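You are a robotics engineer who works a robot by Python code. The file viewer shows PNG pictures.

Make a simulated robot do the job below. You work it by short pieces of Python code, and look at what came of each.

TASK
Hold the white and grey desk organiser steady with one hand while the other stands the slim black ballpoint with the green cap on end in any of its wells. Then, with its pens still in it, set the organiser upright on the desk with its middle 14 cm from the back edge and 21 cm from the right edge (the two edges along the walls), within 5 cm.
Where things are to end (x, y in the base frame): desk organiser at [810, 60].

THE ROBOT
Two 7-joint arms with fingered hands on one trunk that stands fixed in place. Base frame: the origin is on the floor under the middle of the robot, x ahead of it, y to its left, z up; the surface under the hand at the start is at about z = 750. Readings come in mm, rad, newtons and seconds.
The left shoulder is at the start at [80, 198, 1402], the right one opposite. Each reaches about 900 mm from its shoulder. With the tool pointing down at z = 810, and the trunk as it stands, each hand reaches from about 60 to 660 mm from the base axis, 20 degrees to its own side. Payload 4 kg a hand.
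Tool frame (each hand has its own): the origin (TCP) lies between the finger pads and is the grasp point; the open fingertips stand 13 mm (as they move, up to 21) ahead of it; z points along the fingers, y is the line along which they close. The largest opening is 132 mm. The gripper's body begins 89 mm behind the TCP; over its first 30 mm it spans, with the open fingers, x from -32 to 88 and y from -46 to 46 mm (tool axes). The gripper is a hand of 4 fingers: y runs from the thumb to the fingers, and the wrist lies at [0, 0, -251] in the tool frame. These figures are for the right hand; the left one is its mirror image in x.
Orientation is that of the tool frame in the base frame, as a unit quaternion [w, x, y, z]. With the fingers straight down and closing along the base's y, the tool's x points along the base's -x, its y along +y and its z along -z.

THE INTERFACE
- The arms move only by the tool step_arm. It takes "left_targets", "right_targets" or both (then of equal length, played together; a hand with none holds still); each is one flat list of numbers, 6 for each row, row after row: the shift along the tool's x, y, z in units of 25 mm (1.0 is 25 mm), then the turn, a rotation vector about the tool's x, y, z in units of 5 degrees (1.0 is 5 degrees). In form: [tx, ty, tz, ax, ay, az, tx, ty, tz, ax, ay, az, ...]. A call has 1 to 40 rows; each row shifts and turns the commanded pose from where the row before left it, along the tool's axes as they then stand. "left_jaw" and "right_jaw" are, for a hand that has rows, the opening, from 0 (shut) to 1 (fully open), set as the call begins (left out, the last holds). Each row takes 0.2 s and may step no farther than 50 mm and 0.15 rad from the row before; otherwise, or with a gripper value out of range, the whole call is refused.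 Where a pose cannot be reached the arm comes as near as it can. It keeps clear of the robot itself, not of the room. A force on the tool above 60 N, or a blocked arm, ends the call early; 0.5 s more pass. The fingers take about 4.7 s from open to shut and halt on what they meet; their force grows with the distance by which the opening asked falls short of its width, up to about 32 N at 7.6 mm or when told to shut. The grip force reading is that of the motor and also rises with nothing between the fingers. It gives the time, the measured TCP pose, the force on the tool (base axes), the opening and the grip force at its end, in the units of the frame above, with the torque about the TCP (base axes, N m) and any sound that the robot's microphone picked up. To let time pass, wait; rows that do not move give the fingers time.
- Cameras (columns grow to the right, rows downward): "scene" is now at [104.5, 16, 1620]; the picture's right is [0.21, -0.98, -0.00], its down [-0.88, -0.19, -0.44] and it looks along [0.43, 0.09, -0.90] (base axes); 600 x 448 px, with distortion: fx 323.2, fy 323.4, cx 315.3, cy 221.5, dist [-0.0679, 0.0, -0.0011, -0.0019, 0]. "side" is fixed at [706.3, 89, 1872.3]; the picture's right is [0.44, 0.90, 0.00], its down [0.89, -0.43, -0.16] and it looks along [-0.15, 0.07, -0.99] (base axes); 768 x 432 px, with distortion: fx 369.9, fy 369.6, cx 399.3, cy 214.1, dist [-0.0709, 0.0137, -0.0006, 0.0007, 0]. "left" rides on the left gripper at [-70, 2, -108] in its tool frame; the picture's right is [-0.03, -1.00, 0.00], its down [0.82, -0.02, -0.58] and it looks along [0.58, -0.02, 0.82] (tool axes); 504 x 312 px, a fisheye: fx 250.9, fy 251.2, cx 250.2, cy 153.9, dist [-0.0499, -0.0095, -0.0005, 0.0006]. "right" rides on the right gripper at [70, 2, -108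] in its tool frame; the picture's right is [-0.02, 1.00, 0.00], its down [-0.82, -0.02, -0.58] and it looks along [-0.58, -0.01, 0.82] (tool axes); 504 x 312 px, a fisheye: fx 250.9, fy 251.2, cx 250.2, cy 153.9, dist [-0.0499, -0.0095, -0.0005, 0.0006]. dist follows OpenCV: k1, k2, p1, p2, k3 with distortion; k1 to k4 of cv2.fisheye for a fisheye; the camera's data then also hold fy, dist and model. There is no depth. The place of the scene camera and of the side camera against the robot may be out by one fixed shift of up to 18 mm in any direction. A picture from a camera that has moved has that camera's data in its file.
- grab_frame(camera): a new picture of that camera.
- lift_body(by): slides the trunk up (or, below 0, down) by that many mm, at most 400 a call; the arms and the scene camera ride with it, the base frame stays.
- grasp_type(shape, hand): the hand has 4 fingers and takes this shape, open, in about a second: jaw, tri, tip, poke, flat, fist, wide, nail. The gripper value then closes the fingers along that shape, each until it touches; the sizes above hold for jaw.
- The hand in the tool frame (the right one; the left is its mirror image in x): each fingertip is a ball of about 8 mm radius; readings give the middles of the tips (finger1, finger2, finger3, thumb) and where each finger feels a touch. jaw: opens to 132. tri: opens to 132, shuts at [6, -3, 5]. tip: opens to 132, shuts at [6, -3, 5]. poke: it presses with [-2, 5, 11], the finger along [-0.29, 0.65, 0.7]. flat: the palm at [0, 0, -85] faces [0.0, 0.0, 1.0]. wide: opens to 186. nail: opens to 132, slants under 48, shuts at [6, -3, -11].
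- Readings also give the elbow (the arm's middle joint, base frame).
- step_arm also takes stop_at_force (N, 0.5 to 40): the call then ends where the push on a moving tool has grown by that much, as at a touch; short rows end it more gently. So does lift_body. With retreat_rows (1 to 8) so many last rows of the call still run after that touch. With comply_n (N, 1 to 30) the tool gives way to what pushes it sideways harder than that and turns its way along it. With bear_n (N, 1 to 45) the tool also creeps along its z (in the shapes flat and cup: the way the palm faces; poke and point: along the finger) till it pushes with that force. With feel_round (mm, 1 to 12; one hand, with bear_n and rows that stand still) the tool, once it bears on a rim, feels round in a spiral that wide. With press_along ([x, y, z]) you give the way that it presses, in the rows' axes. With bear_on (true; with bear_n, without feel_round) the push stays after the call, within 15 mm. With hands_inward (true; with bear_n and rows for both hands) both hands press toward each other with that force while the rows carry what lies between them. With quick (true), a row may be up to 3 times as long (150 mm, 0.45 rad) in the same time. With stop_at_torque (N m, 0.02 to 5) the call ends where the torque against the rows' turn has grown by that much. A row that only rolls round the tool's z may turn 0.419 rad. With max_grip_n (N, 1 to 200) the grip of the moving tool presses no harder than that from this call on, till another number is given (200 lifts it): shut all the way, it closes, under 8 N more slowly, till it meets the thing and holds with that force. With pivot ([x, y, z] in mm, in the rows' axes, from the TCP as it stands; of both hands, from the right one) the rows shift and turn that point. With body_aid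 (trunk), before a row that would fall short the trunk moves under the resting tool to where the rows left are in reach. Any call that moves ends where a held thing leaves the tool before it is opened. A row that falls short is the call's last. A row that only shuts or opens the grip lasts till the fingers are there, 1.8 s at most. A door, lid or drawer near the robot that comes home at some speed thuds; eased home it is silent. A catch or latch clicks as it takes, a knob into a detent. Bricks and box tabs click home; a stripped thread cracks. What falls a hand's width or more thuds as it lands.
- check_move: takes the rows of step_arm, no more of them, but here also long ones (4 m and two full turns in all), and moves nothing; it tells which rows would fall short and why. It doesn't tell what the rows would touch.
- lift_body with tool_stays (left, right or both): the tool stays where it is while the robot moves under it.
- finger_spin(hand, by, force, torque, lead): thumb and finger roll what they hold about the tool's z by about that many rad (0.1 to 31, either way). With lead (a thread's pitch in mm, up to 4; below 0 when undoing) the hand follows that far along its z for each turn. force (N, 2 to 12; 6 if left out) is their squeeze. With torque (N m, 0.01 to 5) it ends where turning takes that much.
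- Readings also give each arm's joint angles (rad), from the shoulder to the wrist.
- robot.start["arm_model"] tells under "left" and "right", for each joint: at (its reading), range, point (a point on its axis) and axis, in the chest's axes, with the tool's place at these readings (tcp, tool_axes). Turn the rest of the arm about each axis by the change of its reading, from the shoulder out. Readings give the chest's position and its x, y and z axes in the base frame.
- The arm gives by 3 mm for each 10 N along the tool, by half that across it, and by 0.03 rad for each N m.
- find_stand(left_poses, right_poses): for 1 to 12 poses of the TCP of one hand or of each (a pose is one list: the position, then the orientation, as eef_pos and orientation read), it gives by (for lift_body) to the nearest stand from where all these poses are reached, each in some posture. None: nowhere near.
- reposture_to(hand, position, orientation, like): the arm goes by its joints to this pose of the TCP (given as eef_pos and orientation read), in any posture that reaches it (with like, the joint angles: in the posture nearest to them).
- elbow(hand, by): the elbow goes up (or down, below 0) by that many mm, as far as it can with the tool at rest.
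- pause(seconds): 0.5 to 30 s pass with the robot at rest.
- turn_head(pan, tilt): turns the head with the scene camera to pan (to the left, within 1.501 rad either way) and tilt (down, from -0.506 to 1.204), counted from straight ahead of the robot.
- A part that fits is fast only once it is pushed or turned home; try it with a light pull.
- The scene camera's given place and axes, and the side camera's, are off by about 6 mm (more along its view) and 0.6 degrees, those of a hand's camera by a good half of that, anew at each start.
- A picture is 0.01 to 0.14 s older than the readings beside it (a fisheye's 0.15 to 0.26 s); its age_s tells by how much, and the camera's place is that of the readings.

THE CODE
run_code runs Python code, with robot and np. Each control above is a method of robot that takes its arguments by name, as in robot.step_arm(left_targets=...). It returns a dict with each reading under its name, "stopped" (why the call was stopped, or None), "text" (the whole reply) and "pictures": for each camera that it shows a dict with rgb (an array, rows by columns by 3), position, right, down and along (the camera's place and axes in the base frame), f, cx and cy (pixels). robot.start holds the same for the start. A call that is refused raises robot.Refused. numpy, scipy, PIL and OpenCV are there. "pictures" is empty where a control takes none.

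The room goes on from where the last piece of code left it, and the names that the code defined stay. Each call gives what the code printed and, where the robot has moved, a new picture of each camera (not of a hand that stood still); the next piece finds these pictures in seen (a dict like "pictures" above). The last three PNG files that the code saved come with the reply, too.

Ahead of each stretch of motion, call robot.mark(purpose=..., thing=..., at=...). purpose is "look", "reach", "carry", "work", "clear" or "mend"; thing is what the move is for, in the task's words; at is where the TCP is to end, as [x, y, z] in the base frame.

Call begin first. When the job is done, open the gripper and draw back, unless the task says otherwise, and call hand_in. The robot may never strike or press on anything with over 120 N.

Request:
begin()

```text
The code runs in /workdir/runs/start0.
time_s: 0.0
left_eef_pos: [397.2, 308.0, 1008.9]
left_orientation: [0.0, 0.0, 1.0, 0.0]
left_force: [0.4, -0.1, 0.6]
left_moment: [-0.03, -0.03, 0.01]
left_finger_gap: 131.8
left_finger_force: 0.1
left_shape: jaw
left_fingertips: [[-17.6, 74.6, 5.0], [18.0, 73.9, 5.3], [17.9, -73.8, 4.6], [-18.4, -73.5, 5.4]]
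left_joint angles: [0.337, -0.737, 1.553, 1.114, 0.981, -2.498, 2.217]
left_elbow: [112.2, 208.4, 1187.9]
right_eef_pos: [622.0, -131.5, 1084.1]
right_orientation: [-0.001, 0.0, 1.0, 0.0]
right_force: [0.4, -0.5, -0.2]
right_moment: [0.01, 0.02, 0.0]
right_finger_gap: 132.1
right_finger_force: 0.0
right_shape: jaw
right_fingertips: [[17.2, 74.2, 4.5], [-18.4, 73.9, 4.5], [-18.0, -74.0, 5.3], [18.3, -73.8, 5.0]]
right_joint angles: [-0.12, 0.557, 0.602, 0.904, 1.843, 2.864, 0.393]
right_elbow: [334.6, -166.6, 1223.7]
trunk travel left (down, up): [-811.0, 29.0]
chest position: [3.5, 1.3, 1402.0]
chest axes: [[1.0, 0.0004, -0.0023], [-0.0004, 1.0, -0.0004], [0.0023, 0.0004, 1.0]]
head pan, tilt: [0.213, 1.117]
at 0 s; pictures: scene, right, left, side
```

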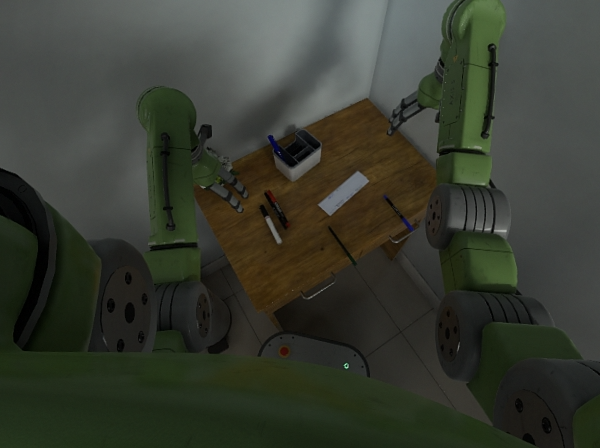

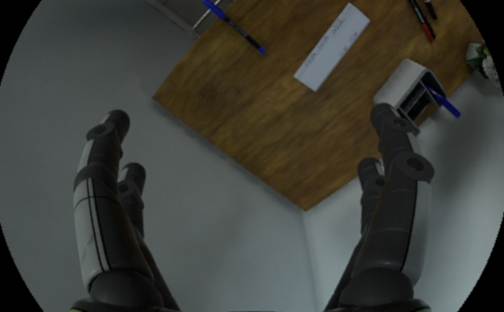

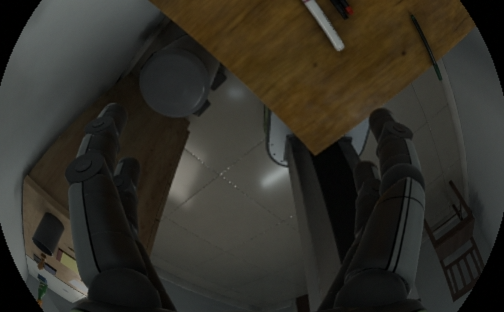

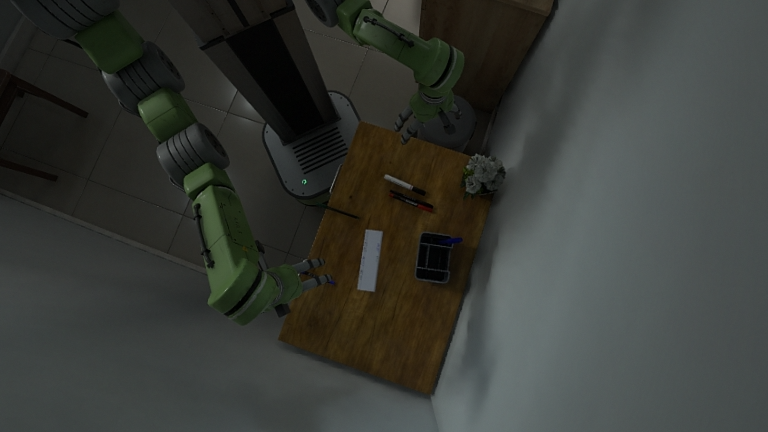

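```python
from PIL import Image
import cv2, json
print(robot.start.keys())
P0=robot.start['pictures']
for k,v in P0.items():
    print(k,{a:(b if a!='rgb' else b.shape) for a,b in v.items()})
print(robot.start['arm_model'])
def crop(p,box,s,name,g=0.6):
    im=p['rgb'][box[1]:box[3],box[0]:box[2]].astype(float)/255
    im=(im**g*255).clip(0,255).astype(np.uint8)
    im=cv2.resize(im,None,fx=s,fy=s,interpolation=cv2.INTER_CUBIC)
    Image.fromarray(im).save(name)
crop(P0['scene'],(180,90,450,330),4,'a.png')
crop(P0['side'],(270,110,520,400),4,'b.png')
crop(P0['right'],(140,0,504,220),3,'c.png')
```

```text
dict_keys(['stopped', 'text', 'time_s', 'left_eef_pos', 'left_orientation', 'left_force', 'left_moment', 'left_finger_gap', 'left_finger_force', 'left_shape', 'left_fingertips', 'left_joint angles', 'left_elbow', 'right_eef_pos', 'right_orientation', 'right_force', 'right_moment', 'right_finger_gap', 'right_finger_force', 'right_shape', 'right_fingertips', 'right_joint angles', 'right_elbow', 'trunk travel left (down, up)', 'chest position', 'chest axes', 'head pan, tilt', 'pictures', 'arm_model'])
scene {'position': array([ 104.5,   16. , 1620. ]), 'right': array([ 2.119e-01, -9.773e-01, -1.000e-04]), 'down': array([-0.8797, -0.1907, -0.4356]), 'along': array([ 0.4257,  0.0924, -0.9001]), 'f': 323.2, 'cx': 315.3, 'cy': 221.5, 'fy': 323.4, 'dist': array([-0.0679,  0.    , -0.0011, -0.0019,  0.    ]), 'model': 'radial', 'age_s': 0.098, 'rgb': (448, 600, 3)}
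right {'position': array([ 551. , -129.4, 1191.3]), 'right': array([2.490e-02, 9.997e-01, 2.000e-04]), 'down': array([ 0.817 , -0.0205,  0.5763]), 'along': array([ 0.5761, -0.0142, -0.8172]), 'f': 250.9, 'cx': 250.2, 'cy': 153.9, 'fy': 251.2, 'dist': array([-0.0499, -0.0095, -0.0005,  0.0006]), 'model': 'fisheye', 'age_s': 0.225, 'rgb': (312, 504, 3)}
left {'position': array([ 467.7,  310. , 1118.4]), 'right': array([ 2.390e-02, -9.997e-01, -9.000e-04]), 'down': array([-0.8158, -0.02  ,  0.5781]), 'along': array([-0.5779, -0.0131, -0.816 ]), 'f': 250.9, 'cx': 250.2, 'cy': 153.9, 'fy': 251.2, 'dist': array([-0.0499, -0.0095, -0.0005,  0.0006]), 'model': 'fisheye', 'age_s': 0.199, 'rgb': (312, 504, 3)}
side {'position': array([ 706.3,   89. , 1872.3]), 'right': array([0.4367, 0.8996, 0.    ]), 'down': array([ 0.8873, -0.4308, -0.1649]), 'along': array([-0.1484,  0.072 , -0.9863]), 'f': 369.9, 'cx': 399.3, 'cy': 214.1, 'fy': 369.6, 'dist': array([-0.0709,  0.0137, -0.0006,  0.0007,  0.    ]), 'model': 'radial', 'age_s': 0.077, 'rgb': (432, 768, 3)}
{'left': {'at': [0.33632, -0.73601, 1.55282, 1.11352, 0.98175, -2.49757, 2.21639], 'range': [[-1.8675, 1.8675], [-1.15192, 2.16421], [-0.45379, 1.65806], [0.03491, 2.56563], [-2.86234, 2.86234], [-2.86234, 2.86234], [-3.00197, 3.00197]], 'point': [[76.5, 196.9, 100.4], [76.7, 197.0, 0.4], [-29.4, 159.8, -124.3], [109.6, 208.4, -212.7], [207.9, 242.7, -211.8], [391.0, 306.8, -138.4], [391.3, 307.0, -208.4]], 'axis': [[-0.0023, -0.0004, 1.0], [0.33, -0.944, 0.0004], [0.33, -0.944, 0.0004], [0.33, -0.944, 0.0004], [-0.8828, -0.3088, -0.354], [-0.5235, -0.6925, 0.4965], [-0.0045, -0.0019, 1.0]], 'slides': [False, False, False, False, False, False, False], 'tcp': [392.2, 307.3, -389.7], 'tool_axes': [[-1.0, 0.0003, -0.0045], [0.0003,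 1.0, 0.0019], [0.0045, 0.0019, -1.0]]}, 'right': {'at': [-0.12113, 0.55659, 0.60214, 0.90391, 1.84289, 2.86409, 0.39287], 'range': [[-1.8675, 1.8675], [-1.15192, 2.16421], [-0.45379, 1.65806], [0.03491, 2.56563], [-2.86234, 2.86234], [-2.86234, 2.86234], [-3.00197, 3.00197]], 'point': [[76.5, -198.1, 100.3], [76.7, -198.1, 0.2], [165.1, -187.3, -142.1], [332.3, -167.0, -176.0], [434.6, -154.5, -161.4], [615.9, -132.5, -63.0], [616.2, -132.4, -133.0]], 'axis': [[0.0023, 0.0004, -1.0], [0.1208, -0.9927, -0.0001], [0.1208, -0.9927, -0.0001], [0.1208, -0.9927, -0.0001], [0.8739, 0.1063, 0.4744], [0.8017, 0.332, -0.497], [0.0038, 0.0005, -1.0]], 'slides': [False, False, False, False, False, False, False], 'tcp': [616.9, -132.4, -314.3], 'tool_axes': [[-1.0, -0.0004, -0.0038], [-0.0004, 1.0, 0.0005], [0.0038, 0.0005, -1.0]]}}
at 0 s; pictures: a.png, b.png, c.png
```

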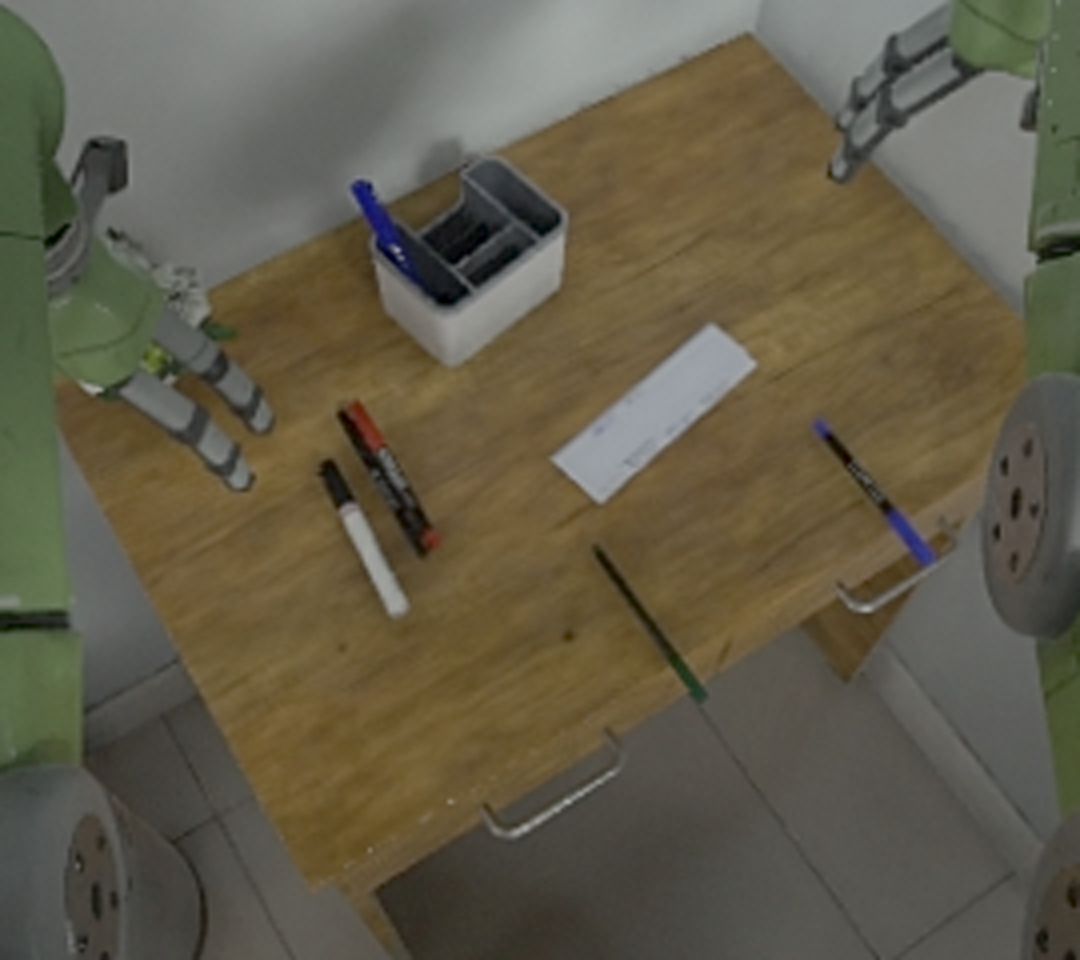

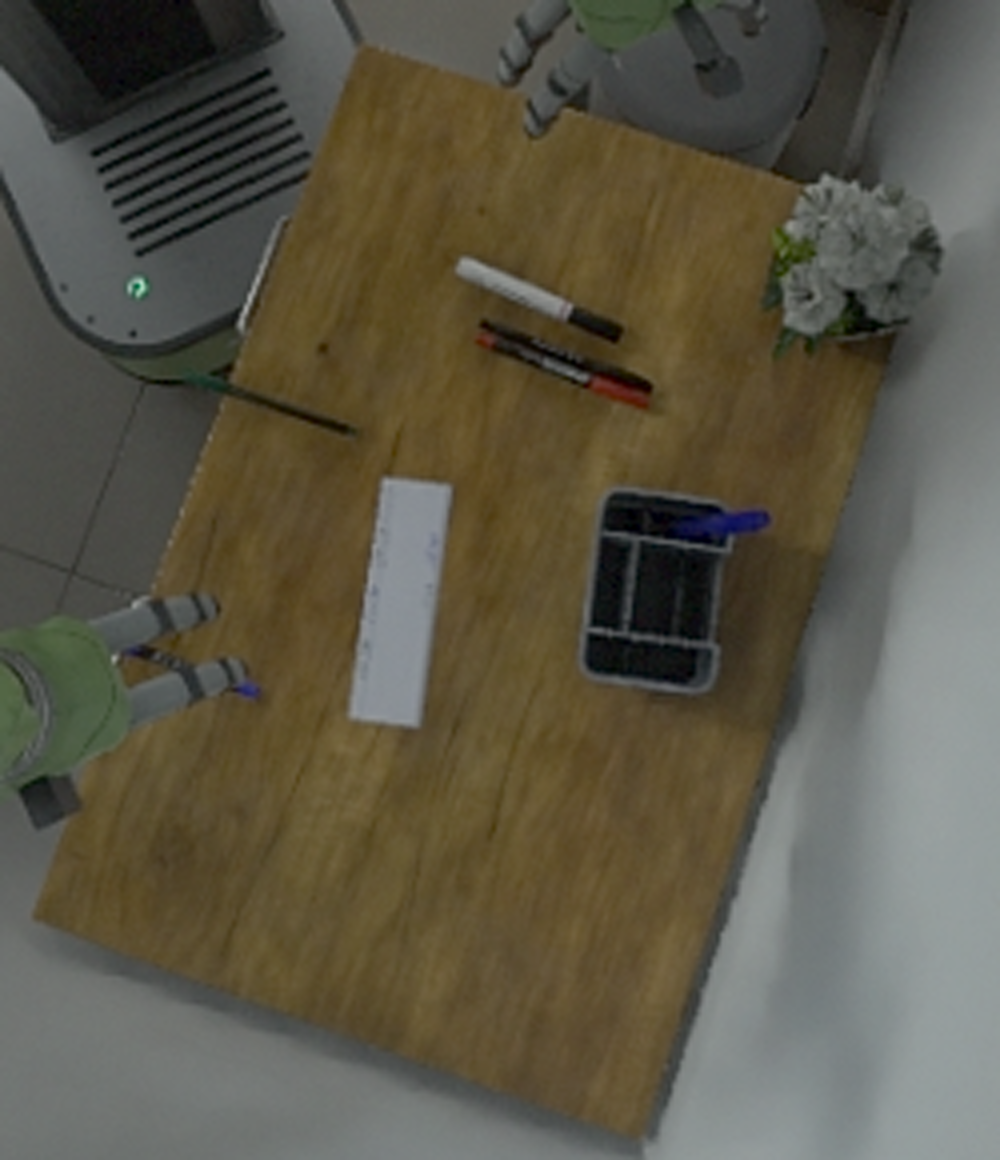

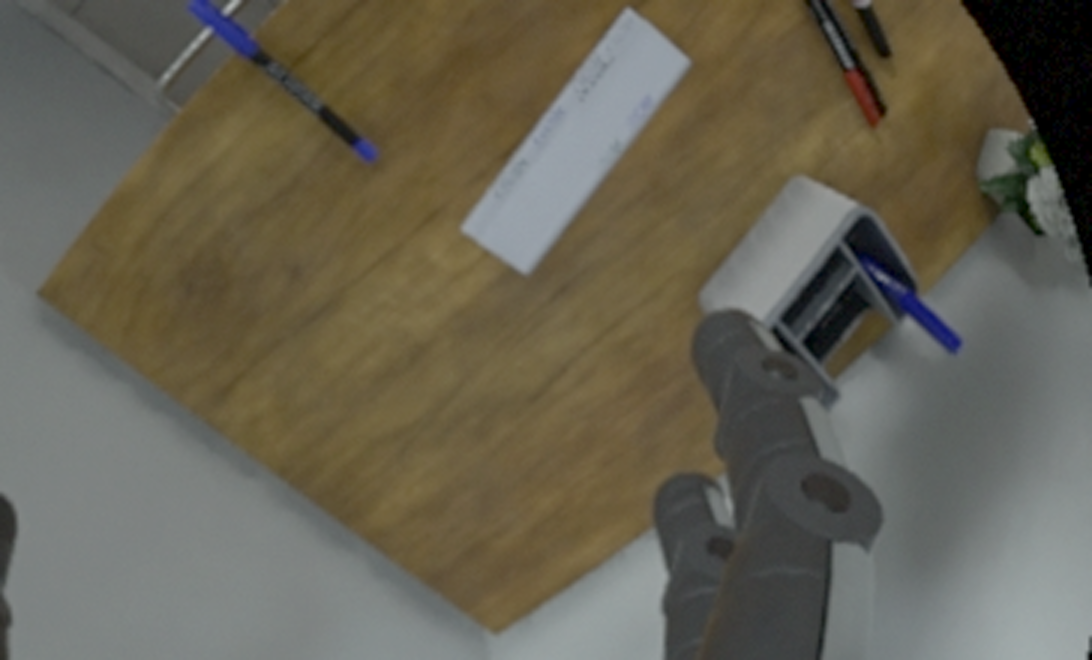

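```python
from scipy.spatial.transform import Rotation as Rot, Slerp
np.set_printoptions(precision=1,suppress=True,linewidth=150)
def KK(p): return np.array([[p['f'],0,p['cx']],[0,p['fy'],p['cy']],[0,0,1.]])
def RC(p): return np.array([p['right'],p['down'],p['along']]).T
def ray(p,u,v):
    pt=np.array([[[u,v]]],float)
    if p['model']=='fisheye': n=cv2.fisheye.undistortPoints(pt,KK(p),np.array(p['dist'],float))
    else: n=cv2.undistortPointsIter(pt,KK(p),np.array(p['dist'],float),None,None,(3,100,1e-9))
    d=RC(p)@np.array([n[0,0,0],n[0,0,1],1]); return np.array(p['position'],float),d/np.linalg.norm(d)
def onz(p,u,v,z):
    o,d=ray(p,u,v); return o+d*(z-o[2])/d[2]
def proj(p,X):
    X=np.atleast_2d(np.array(X,float)); c=(X-p['position'])@RC(p)
    if p['model']=='fisheye': r,_=cv2.fisheye.projectPoints(c[:,None,:].copy(),np.zeros(3),np.zeros(3),KK(p),np.array(p['dist'],float))
    else: r,_=cv2.projectPoints(c[:,None,:].copy(),np.zeros(3),np.zeros(3),KK(p),np.array(p['dist'],float))
    return r[:,0,:]
def tri(obs):
    A=np.zeros((3,3));b=np.zeros(3);rs=[ray(*o) for o in obs]
    for o,d in rs:
        M=np.eye(3)-np.outer(d,d);A+=M;b+=M@o
    X=np.linalg.solve(A,b)
    return X,[round(float(np.linalg.norm(np.cross(X-o,d))),1) for o,d in rs]
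def uc(box,s,x,y): return box[0]+(x+.5)/s-.5, box[1]+(y+.5)/s-.5
A=lambda x,y:(P0['scene'],*uc((180,90),4,x,y))
B=lambda x,y:(P0['side'],*uc((270,110),4,x,y))
C=lambda x,y:(P0['right'],*uc((140,0),3,x,y))
L=lambda x,y:(P0['left'],x,y)
pts={'corner back right':[A(750,32),B(648,1138),C(497,632)],
'corner front right':[B(35,917),C(40,293)],
'corner front left':[A(311,888),B(362,44),L(314.5,154)],
'ruler1':[A(552,458),B(452,486),C(690,63)],
'ruler2':[A(600,503),B(384,478),C(629,8)],
'ruler3':[A(757,363),B(350,717),C(461,230)],
'ruler4':[A(712,323),B(418,727),C(527,274)],
'pen tip':[A(596,545),B(357,433),L(411,13)],
'pen cap':[A(702,698),B(185,376),L(440.5,79.5)],
'white pen end':[A(401,614),B(458,265),L(340.5,49)],
'blue top':[A(358,184),B(768,519),C(958,348)],
}
for k,o in pts.items():
    print(k,*tri(o),[onz(*q,750) for q in o])
def avg(cam,n=8):
    fr=[robot.grab_frame(camera=cam)['pictures'][cam] for i in range(n)]
    p=dict(fr[0]);p['rgb']=np.mean([f['rgb'].astype(float) for f in fr],0);return p
Q0={c:avg(c) for c in ['scene','side','right','left']}
crop(Q0['scene'],(255,115,335,195),12,'a.png',.5)
crop(Q0['side'],(400,220,480,295),12,'b.png',.45)
crop(Q0['right'],(365,50,470,145),10,'c.png',.5)
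```

```text
corner back right [1060.7   19.2  741.3] [7.0, 6.1, 10.2] [array([1057.3,   24.8,  750. ]), array([1053.5,   24.1,  750. ]), array([1050.6,    6. ,  750. ])]
corner front right [ 716.9 -317.5  758.3] [5.7, 5.7] [array([ 718.2, -314.6,  750. ]), array([ 719.5, -327.3,  750. ])]
corner front left [220.2 191.7 771.1] [2.9, 4.8, 3.4] [array([223.9, 199. , 750. ]), array([206.7, 190.8, 750. ]), array([209.5, 185.4, 750. ])]
ruler1 [567.4 101.8 751.1] [10.7, 4.5, 9.8] [array([575.4, 110.9, 750. ]), array([562.7, 102.1, 750. ]), array([566.4,  91.5, 750. ])]
ruler2 [538.2  58.  750.7] [10.9, 3.6, 10.0] [array([545.2,  67.4, 750. ]), array([534.4,  57.9, 750. ]), array([536.9,  47.6, 750. ])]
ruler3 [690.1 -41.9 750. ] [11.4, 3.7, 11.3] [array([694.9, -31.3, 750. ]), array([686.4, -41.5, 750. ]), array([689.6, -53.3, 750. ])]
ruler4 [718.8   0.9 751.1] [10.1, 3.8, 9.7] [array([725.3,   9.9, 750. ]), array([715.1,   1.2, 750. ]), array([718.3,  -8.9, 750. ])]
pen tip [498.3  59.  772.8] [3.5, 4.3, 1.5] [array([510.2,  63.5, 750. ]), array([493.8,  54. , 750. ]), array([499.5,  44.2, 750. ])]
pen cap [399.9 -37.6 774.3] [6.2, 7.2, 2.7] [array([409.3, -32.7, 750. ]), array([394.7, -47.6, 750. ]), array([392.5, -60.8, 750. ])]
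white pen end [414.  181.9 781.6] [2.7, 3.6, 2.0] [array([426.2, 190.9, 750. ]), array([407.4, 181.2, 750. ]), array([406.9, 170.5, 750. ])]
blue top [696.7 282.1 873.5] [6.5, 4.5, 5.9] [array([803.7, 330.6, 750. ]), array([690.7, 307.6, 750. ]), array([750.2, 429. , 750. ])]
at 0 s; pictures: a.png, b.png, c.png
```

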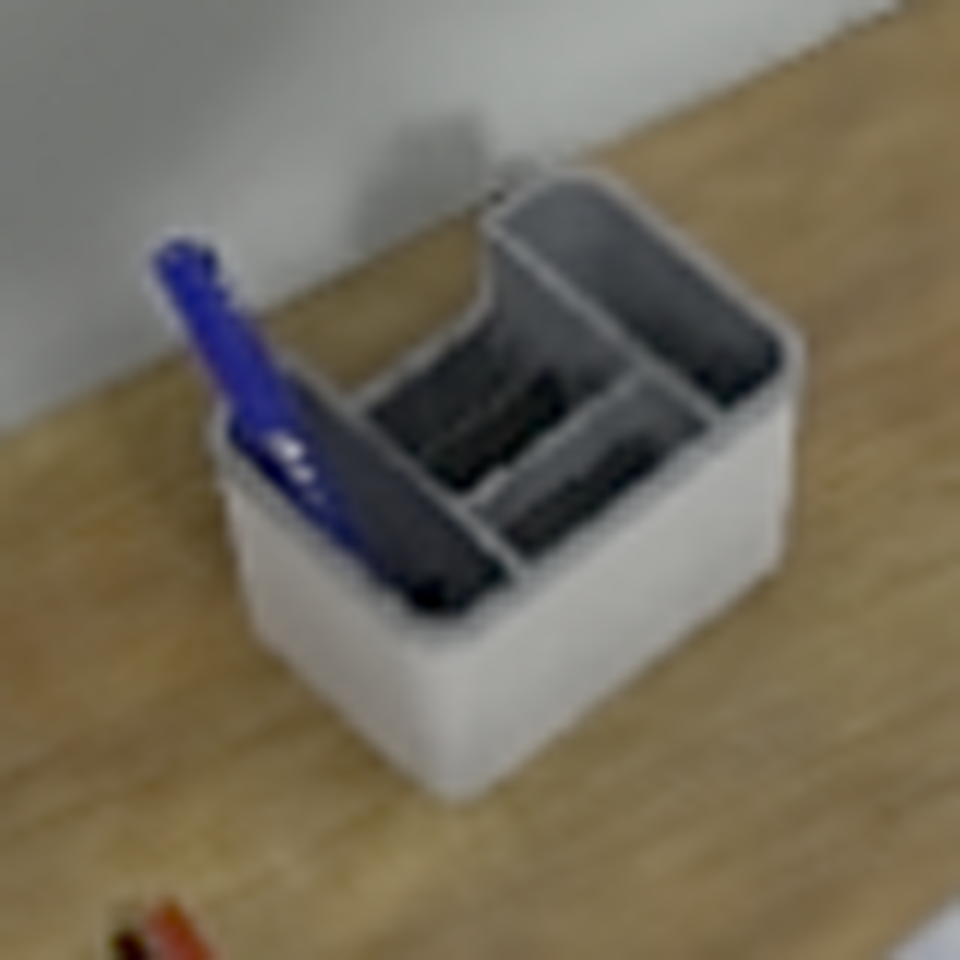

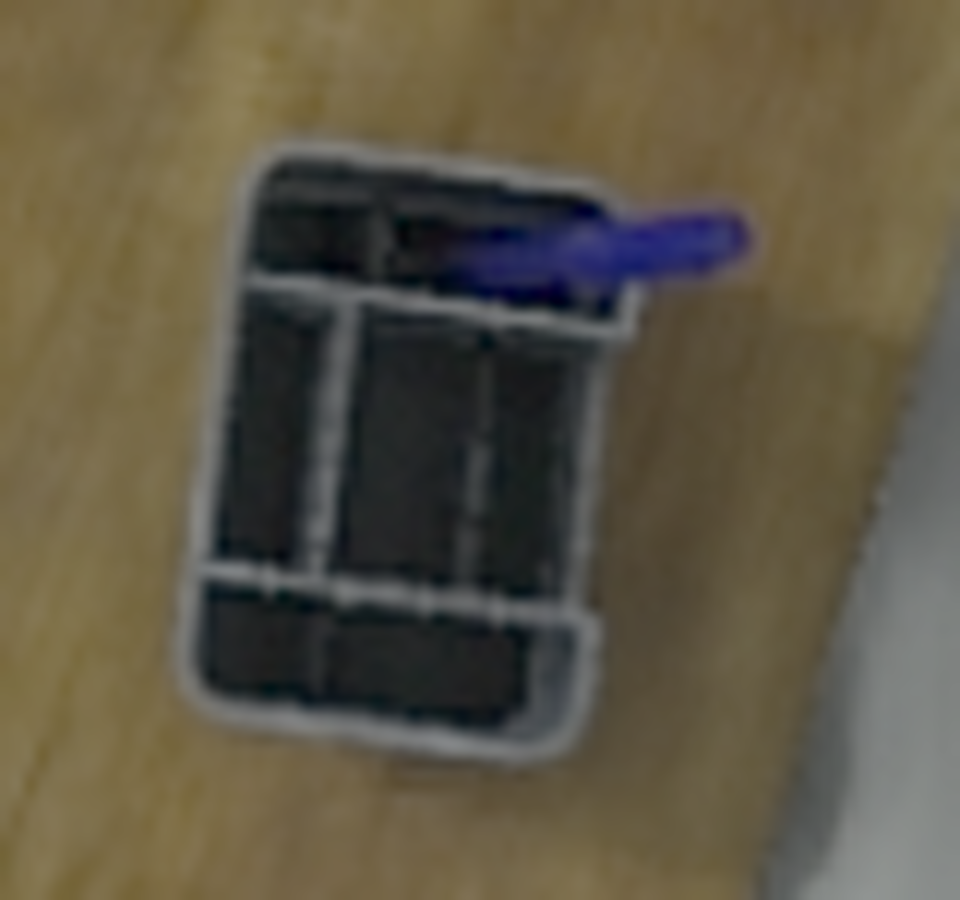

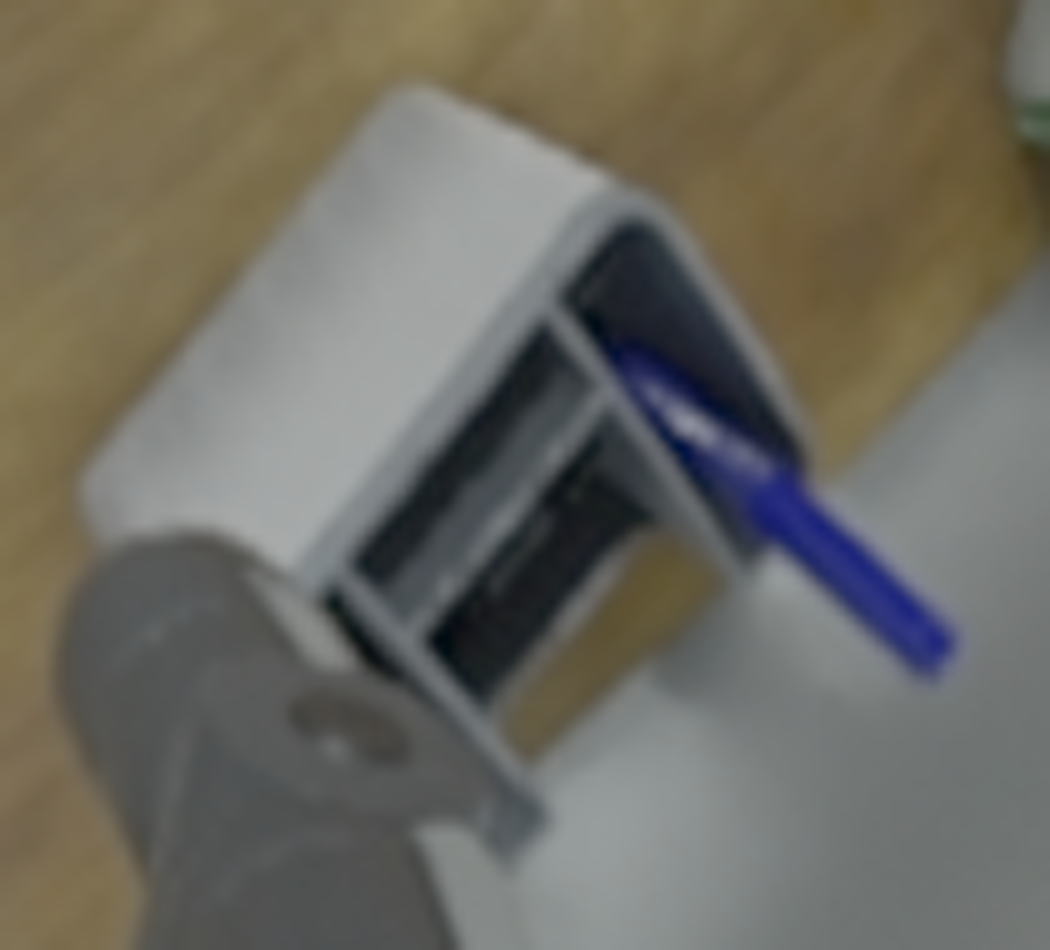

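```python
def Rq(q): return Rot.from_quat([q[1],q[2],q[3],q[0]]).as_matrix()
def qR(R):
    q=Rot.from_matrix(R).as_quat(); return [float(q[3]),float(q[0]),float(q[1]),float(q[2])]
def tips(r,h): return np.array(r[h+'_eef_pos'])+np.array(r[h+'_fingertips'])@Rq(r[h+'_orientation']).T
def show(p,box,s,name,X=None,lines=None,g=.55):
    im=p['rgb'][box[1]:box[3],box[0]:box[2]].astype(float)/255
    im=(im**g*255).clip(0,255).astype(np.uint8)
    im=cv2.resize(im,None,fx=s,fy=s,interpolation=cv2.INTER_CUBIC)
    f=lambda u:(int(round((u[0]-box[0]+.5)*s-.5)),int(round((u[1]-box[1]+.5)*s-.5)))
    if X is not None:
        for u in proj(p,X): cv2.circle(im,f(u),3,(255,0,0),-1)
    for a,b in (lines or []):
        us=proj(p,np.linspace(a,b,12))
        for i in range(11): cv2.line(im,f(us[i]),f(us[i+1]),(255,255,0),1)
    if name: Image.fromarray(im).save(name)
    return im
S=robot.start
T=np.vstack([tips(S,'left'),tips(S,'right')])
i1=show(Q0['scene'],(190,140,270,220),8,None,T);i2=show(Q0['scene'],(370,80,450,160),8,None,T)
Image.fromarray(np.hstack([i1,i2])).save('a.png')
i1=show(Q0['side'],(385,80,465,160),8,None,T);i2=show(Q0['side'],(270,235,350,315),8,None,T)
Image.fromarray(np.hstack([i1,i2])).save('b.png')
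i1=show(Q0['left'],(0,0,504,240),3,None,T);i2=show(Q0['right'],(0,0,504,240),3,None,T[4:])
Image.fromarray(np.vstack([i1,i2])).save('c.png')
print(T)
```

```text
[[ 414.8  382.6 1003.9]
 [ 379.2  381.9 1003.6]
 [ 379.3  234.2 1004.3]
 [ 415.6  234.5 1003.5]
 [ 604.8  -57.3 1079.6]
 [ 640.4  -57.6 1079.6]
 [ 640.  -205.5 1078.8]
 [ 603.7 -205.3 1079.1]]
at 0 s; pictures: a.png, b.png, c.png
```

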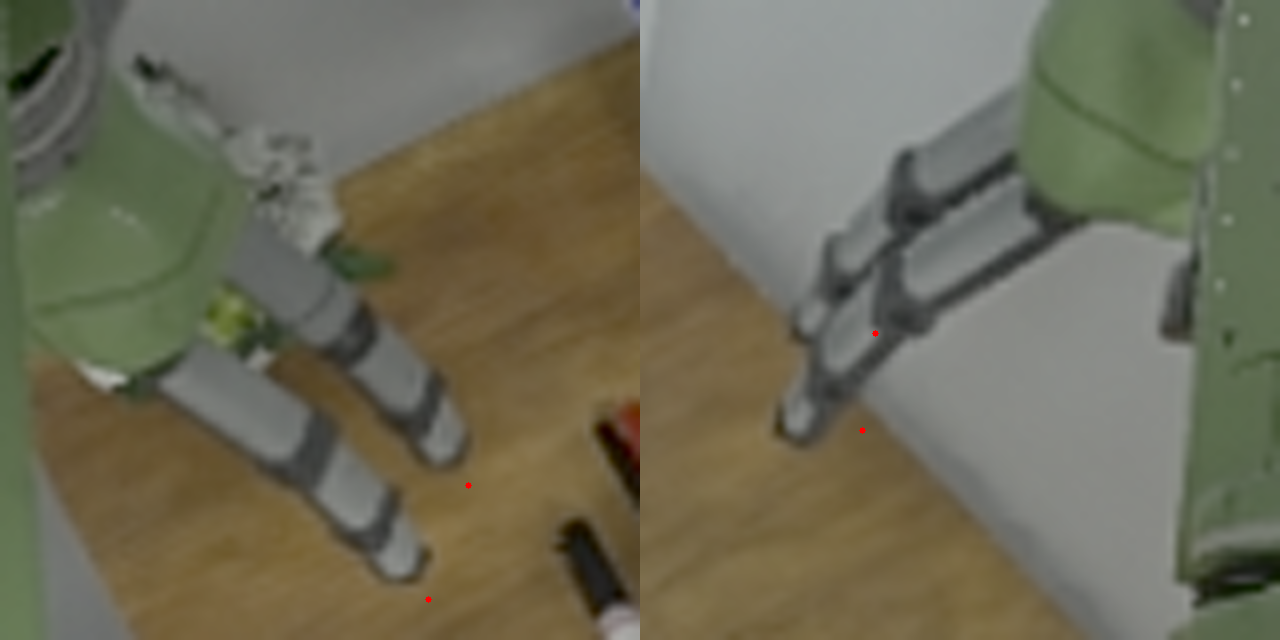

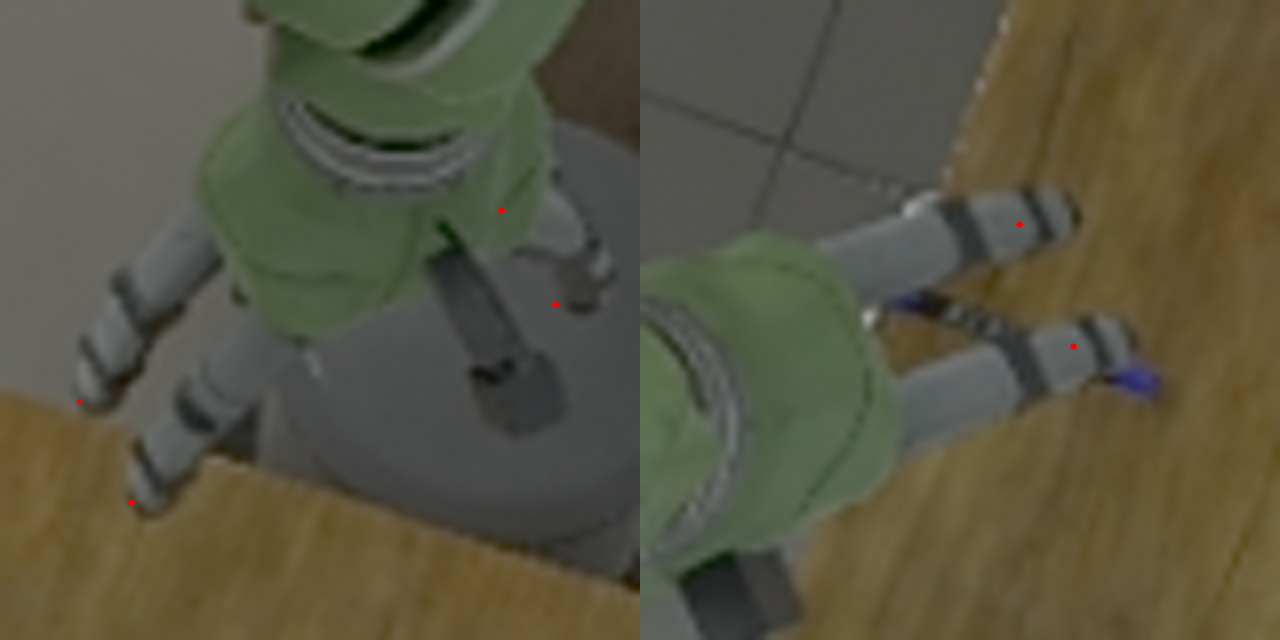

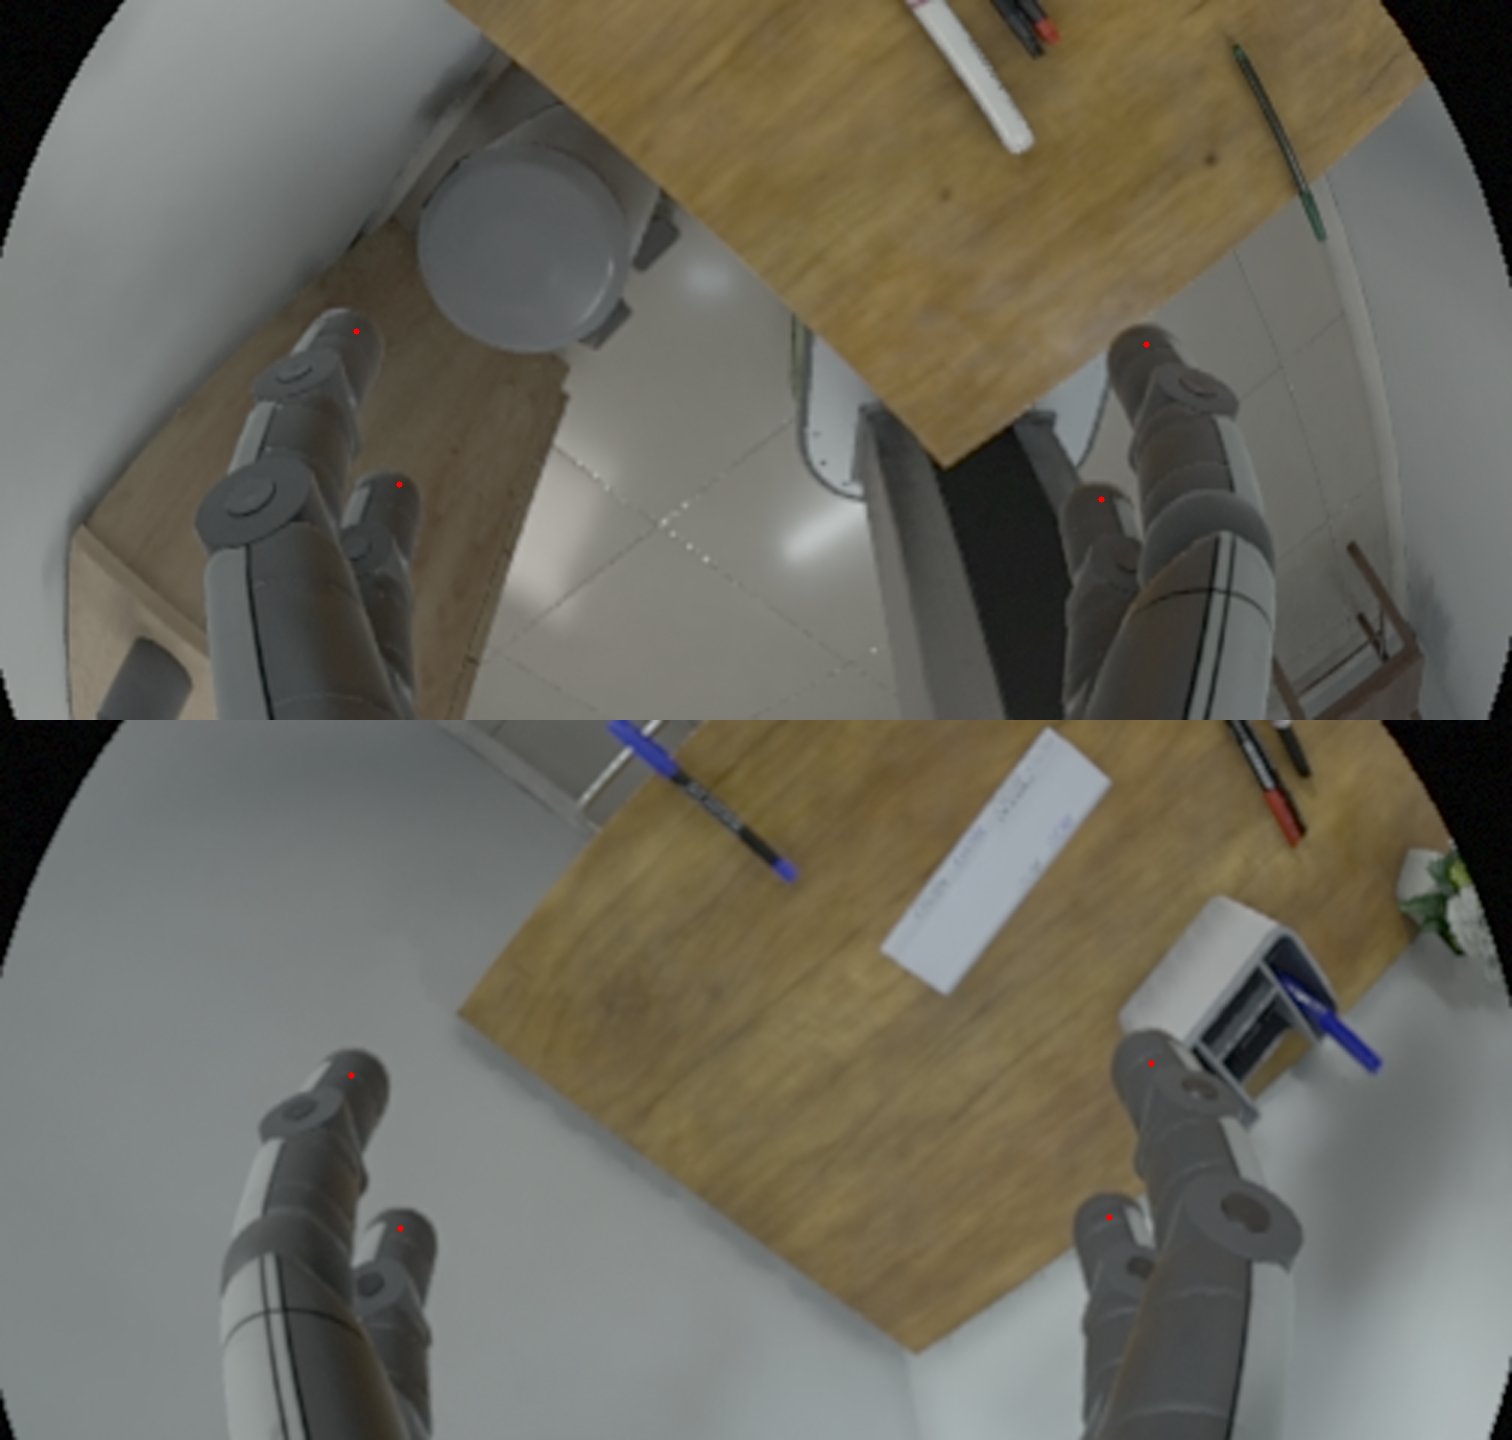

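```python
from scipy.optimize import least_squares
CAMS=['scene','side','left','right']
def corr(p,e):
    q=dict(p);R=RC(p);q['position']=np.array(p['position'])+R@e[:3]
    R2=R@Rot.from_rotvec(np.radians(e[3:])).as_matrix();q['right'],q['down'],q['along']=R2.T;return q
def O(Q,cam,box,s,x,y): return (cam,Q[cam],*uc(box,s,x,y))
a=lambda x,y:O(Q0,'scene',(180,90),4,x,y); b=lambda x,y:O(Q0,'side',(270,110),4,x,y); c=lambda x,y:O(Q0,'right',(140,0),3,x,y); l=lambda x,y:O(Q0,'left',(0,0),3,x,y)
a2=lambda x,y:O(Q0,'scene',(255,115),12,x,y); b2=lambda x,y:O(Q0,'side',(400,220),12,x,y); c2=lambda x,y:O(Q0,'right',(365,50),10,x,y); r3=lambda x,y:O(Q0,'right',(0,0),3,x,y-720)
PTS={'cBR':([a(750,32),b(648,1138),c(497,632)],0),
'cFR':([b(35,917),c(40,293)],0),
'cFL':([a(311,888),b(362,44),l(945,468)],0),
'r1':([a(552,458),b(452,486),c(690,63)],2),
'r2':([a(600,503),b(384,478),c(629,8)],2),
'r3':([a(757,363),b(350,717),c(461,230)],2),
'r4':([a(712,323),b(418,727),c(527,274)],2),
'knot1':([a(568,636),b(323,348),l(1211,159)],0),
'knot2':([a(343,648),b(482,211),l(945,195)],0),
'pentip':([a(596,545),b(357,433),l(1236,46)],4),
'pencap':([a(702,698),b(185,376),l(1323,240)],4),
'white':([a(401,614),b(458,265),l(1022,150)],None),
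'bluetop':([a2(178,250),b2(745,237),c2(940,662)],None),
'blue2':([a(817,422),b(260,693),c(376,158)],None),
'oA':([a2(530,585),b2(235,280),c2(548,305)],None), # left divider/front wall
'oB':([a2(722,424),b2(195,572),c2(338,578)],None), # right divider/front wall
'oC':([a2(484,226),b2(592,618),c2(510,860)],None), # right divider/back wall
'oD':([b2(628,332),c2(742,582)],None),
'oE':([a2(465,505),b2(350,300),c2(606,395)],None),
'oF':([a2(640,372),b2(316,580),c2(415,635)],None),
}
KN=[(O(Q0,'scene',(190,140),8,443,445),T[3]),(O(Q0,'scene',(190,140),8,402,560),T[2]),(O(Q0,'scene',(370,80),8,160,422),T[4]),(O(Q0,'scene',(370,80),8,172,322),T[5]),
(O(Q0,'side',(385,80),8,97,395),T[2]),(O(Q0,'side',(385,80),8,150,497),T[3]),(O(Q0,'side',(385,80),8,580,295),T[0]),(O(Q0,'side',(270,235),8,420,212),T[4]),(O(Q0,'side',(270,235),8,475,337),T[5]),
(l(348,345),T[0]),(l(392,500),T[1]),(l(1098,510),T[2]),(l(1143,358),T[3]),(r3(353,1085),T[7]),(r3(406,1237),T[6]),(r3(1148,1066),T[4]),(r3(1105,1222),T[5])]
def BA(verbose=True,zprior=(750,10)):
    names=list(PTS);X0=np.array([tri([o[1:] for o in PTS[n][0]])[0] for n in names])
    def res(x):
        E={c:x[6*i:6*i+6] for i,c in enumerate(CAMS)};zd=x[24];X=x[25:].reshape(-1,3);r=[]
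        for c in CAMS:
            s=(11,.6) if c in('scene','side') else (3,.35)
            r+=list(E[c][:3]/s[0])+list(E[c][3:]/s[1])
        r.append((zd-zprior[0])/zprior[1])
        for n,Xi in zip(names,X):
            for cam,p,u,v in PTS[n][0]: r+=list((proj(corr(p,E[cam]),Xi)[0]-[u,v])/(.5 if cam in('scene','side') else .8))
            if PTS[n][1] is not None: r.append((Xi[2]-zd-PTS[n][1])/1.)
        for (cam,p,u,v),Xi in KN: r+=list((proj(corr(p,E[cam]),Xi)[0]-[u,v])/(.8 if cam in('scene','side') else 2.5))
        return np.array(r)
    s=least_squares(res,np.r_[np.zeros(24),750,X0.ravel()],loss='soft_l1')
    x=s.x;E={c:x[6*i:6*i+6] for i,c in enumerate(CAMS)};W=dict(zip(names,x[25:].reshape(-1,3)))
    if verbose:
        print('cost',s.cost,len(s.fun),'zdesk',x[24]);print({k:np.round(v,2).tolist() for k,v in E.items()})
        for n in names: print(n,W[n],[np.round(proj(corr(p,E[cam]),W[n])[0]-[u,v],1).tolist() for cam,p,u,v in PTS[n][0]])
        print([np.round(proj(corr(p,E[cam]),Xi)[0]-[u,v],1).tolist() for (cam,p,u,v),Xi in KN])
    return E,W,x[24]
E,W,ZD=BA()
```

```text
cost 27.774638833586483 186 zdesk 749.7965447162838
{'scene': [7.07, 5.93, -25.25, -0.4, 0.45, -0.33], 'side': [-12.01, -2.53, -5.27, -0.37, 0.26, 0.32], 'left': [1.3, -2.7, 0.78, -0.04, -0.06, 0.02], 'right': [-0.5, -1.31, -1.8, -0.04, 0.17, 0.15]}
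cBR [1056.1    9.1  749.5] [[-0.6, -0.2], [-1.0, -0.0], [0.2, 1.1]]
cFR [ 717.5 -326.3  749.8] [[0.0, 0.0], [-0.0, -0.1]]
cFL [207.7 183.8 749.5] [[-0.2, -0.2], [-0.2, 0.0], [0.1, 0.3]]
r1 [564.4  93.2 751.8] [[0.1, 0.1], [-0.0, 0.1], [0.2, -0.1]]
r2 [535.   49.1 751.6] [[0.1, -0.2], [-0.1, -0.1], [0.2, -0.1]]
r3 [687.3 -51.6 751.7] [[0.2, -0.0], [-0.0, 0.1], [0.3, -0.2]]
r4 [716.5  -8.6 752. ] [[-0.2, 0.2], [0.1, 0.1], [-0.4, 0.1]]
knot1 [423.2  50.6 749.8] [[0.1, -0.0], [0.2, 0.3], [-0.1, 0.6]]
knot2 [378.  209.4 749.9] [[-0.1, 0.1], [-0.1, 0.3], [-0.2, 0.1]]
pentip [496.7  45.4 753.9] [[-0.2, 0.3], [0.2, 0.5], [0.1, 0.2]]
pencap [395.6 -54.4 754.1] [[0.5, 0.2], [0.2, -0.2], [-0.4, -0.5]]
white [409.9 173.3 758.1] [[-0.1, 0.1], [-0.0, -0.3], [0.2, -0.6]]
bluetop [694.4 273.4 876.1] [[-0.6, 0.4], [-0.4, 0.3], [0.3, 0.7]]
blue2 [ 641.3 -104.7  754.1] [[-0.3, -0.1], [-0.1, 0.0], [-0.2, 0.0]]
oA [649.  171.2 831.9] [[0.1, -0.6], [0.2, -0.3], [-0.6, -0.4]]
oB [706.2 132.7 834.5] [[0.5, -0.3], [0.4, -0.3], [-0.3, -0.3]]
oC [758.9 209.6 830. ] [[0.4, -0.0], [0.2, 0.5], [3.6, -3.9]]
oD [701.3 248.4 830.5] [[-0.0, -0.1], [-0.1, 0.1]]
oE [665.6 192.5 833.2] [[0.0, 0.2], [-0.0, -0.1], [0.1, 0.4]]
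oF [719.4 157.6 831.2] [[0.5, 0.0], [0.3, -0.7], [-0.3, 0.3]]
[[-0.2, 0.4], [-0.0, -0.3], [-0.2, -0.5], [0.1, 0.3], [0.4, -0.2], [0.3, -0.5], [-0.8, -0.1], [-0.4, 0.4], [-0.5, -0.1], [0.1, -0.0], [0.3, -1.2], [-0.0, 0.6], [0.3, -0.6], [0.6, -0.5], [-0.7, -1.1], [-0.4, 1.5], [0.0, -0.1]]
at 0 s; pictures: none, as the robot has not moved
```

```python
def ortho(p,c,ux,half,z,s=5,g=.5,grid=20):
    ux=np.array(ux,float);uy=np.array([-ux[1],ux[0]])
    n=int(2*half*s);gx,gy=np.meshgrid((np.arange(n)+.5)/s-half,half-(np.arange(n)+.5)/s)
    X=np.c_[c[0]+gx.ravel()*ux[0]+gy.ravel()*uy[0],c[1]+gx.ravel()*ux[1]+gy.ravel()*uy[1],np.full(n*n,z)]
    u=proj(p,X).astype(np.float32).reshape(n,n,2)
    im=cv2.remap(((p['rgb']/255.)**g*255).astype(np.float32),u[...,0],u[...,1],cv2.INTER_CUBIC).clip(0,255).astype(np.uint8)
    for k in range(-int(half//grid),int(half//grid)+1):
        for j in range(-int(half//grid),int(half//grid)+1):
            cv2.circle(im,(int((k*grid+half)*s),int((half-j*grid)*s)),3 if k==j==0 else 1,(255,0,0),-1)
    return im
U=(W['oB']-W['oA']+W['oC']-W['oD'])[:2];U/=np.linalg.norm(U);OC=(W['oA']+W['oB']+W['oC']+W['oD'])[:2]/4
print(np.degrees(np.arctan2(U[1],U[0])),OC)
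Image.fromarray(np.hstack([ortho(corr(Q0[k],E[k]),OC,U,80,832,4) for k in['scene','side','right']])).save('a.png')
Image.fromarray(ortho(corr(Q0['side'],E['side']),(600,100),(1,0),500,750,1.2,grid=100)).save('b.png')
PC=(W['pentip']+W['pencap'])/2;PD=(W['pentip']-W['pencap']);PD[2]=0;PD/=np.linalg.norm(PD)
Image.fromarray(np.vstack([ortho(corr(Q0[k],E[k]),PC,PD[:2],90,754,7)[450:810] for k in['scene','side','left']])).save('c.png')
print(PC,np.degrees(np.arctan2(PD[1],PD[0])))
eR=(W['cBR']-W['cFR'])[:2];print(np.linalg.norm(eR));eR/=np.linalg.norm(eR);eF=(W['cFR']-W['cFL'])[:2];print(np.linalg.norm(eF));eF/=np.linalg.norm(eF)
print(np.degrees(np.arctan2(eR[1],eR[0])),np.degrees(np.arctan2(eF[1],eF[0])),W['cBR'][:2]-140*eR-210*eF,(W['cBR'][:2]-OC)@eR,(W['cBR'][:2]-OC)@eF)
```

```text
-33.96576270851467 [703.8 190.5]
[446.2  -4.5 754. ] 44.63055322613214
476.5513984449617
721.1427813298172
44.72919854825391 -45.01409262197352 [808.2  59.1] 122.61781033386235 377.2893446602835
at 0 s; pictures: a.png, b.png, c.png
```

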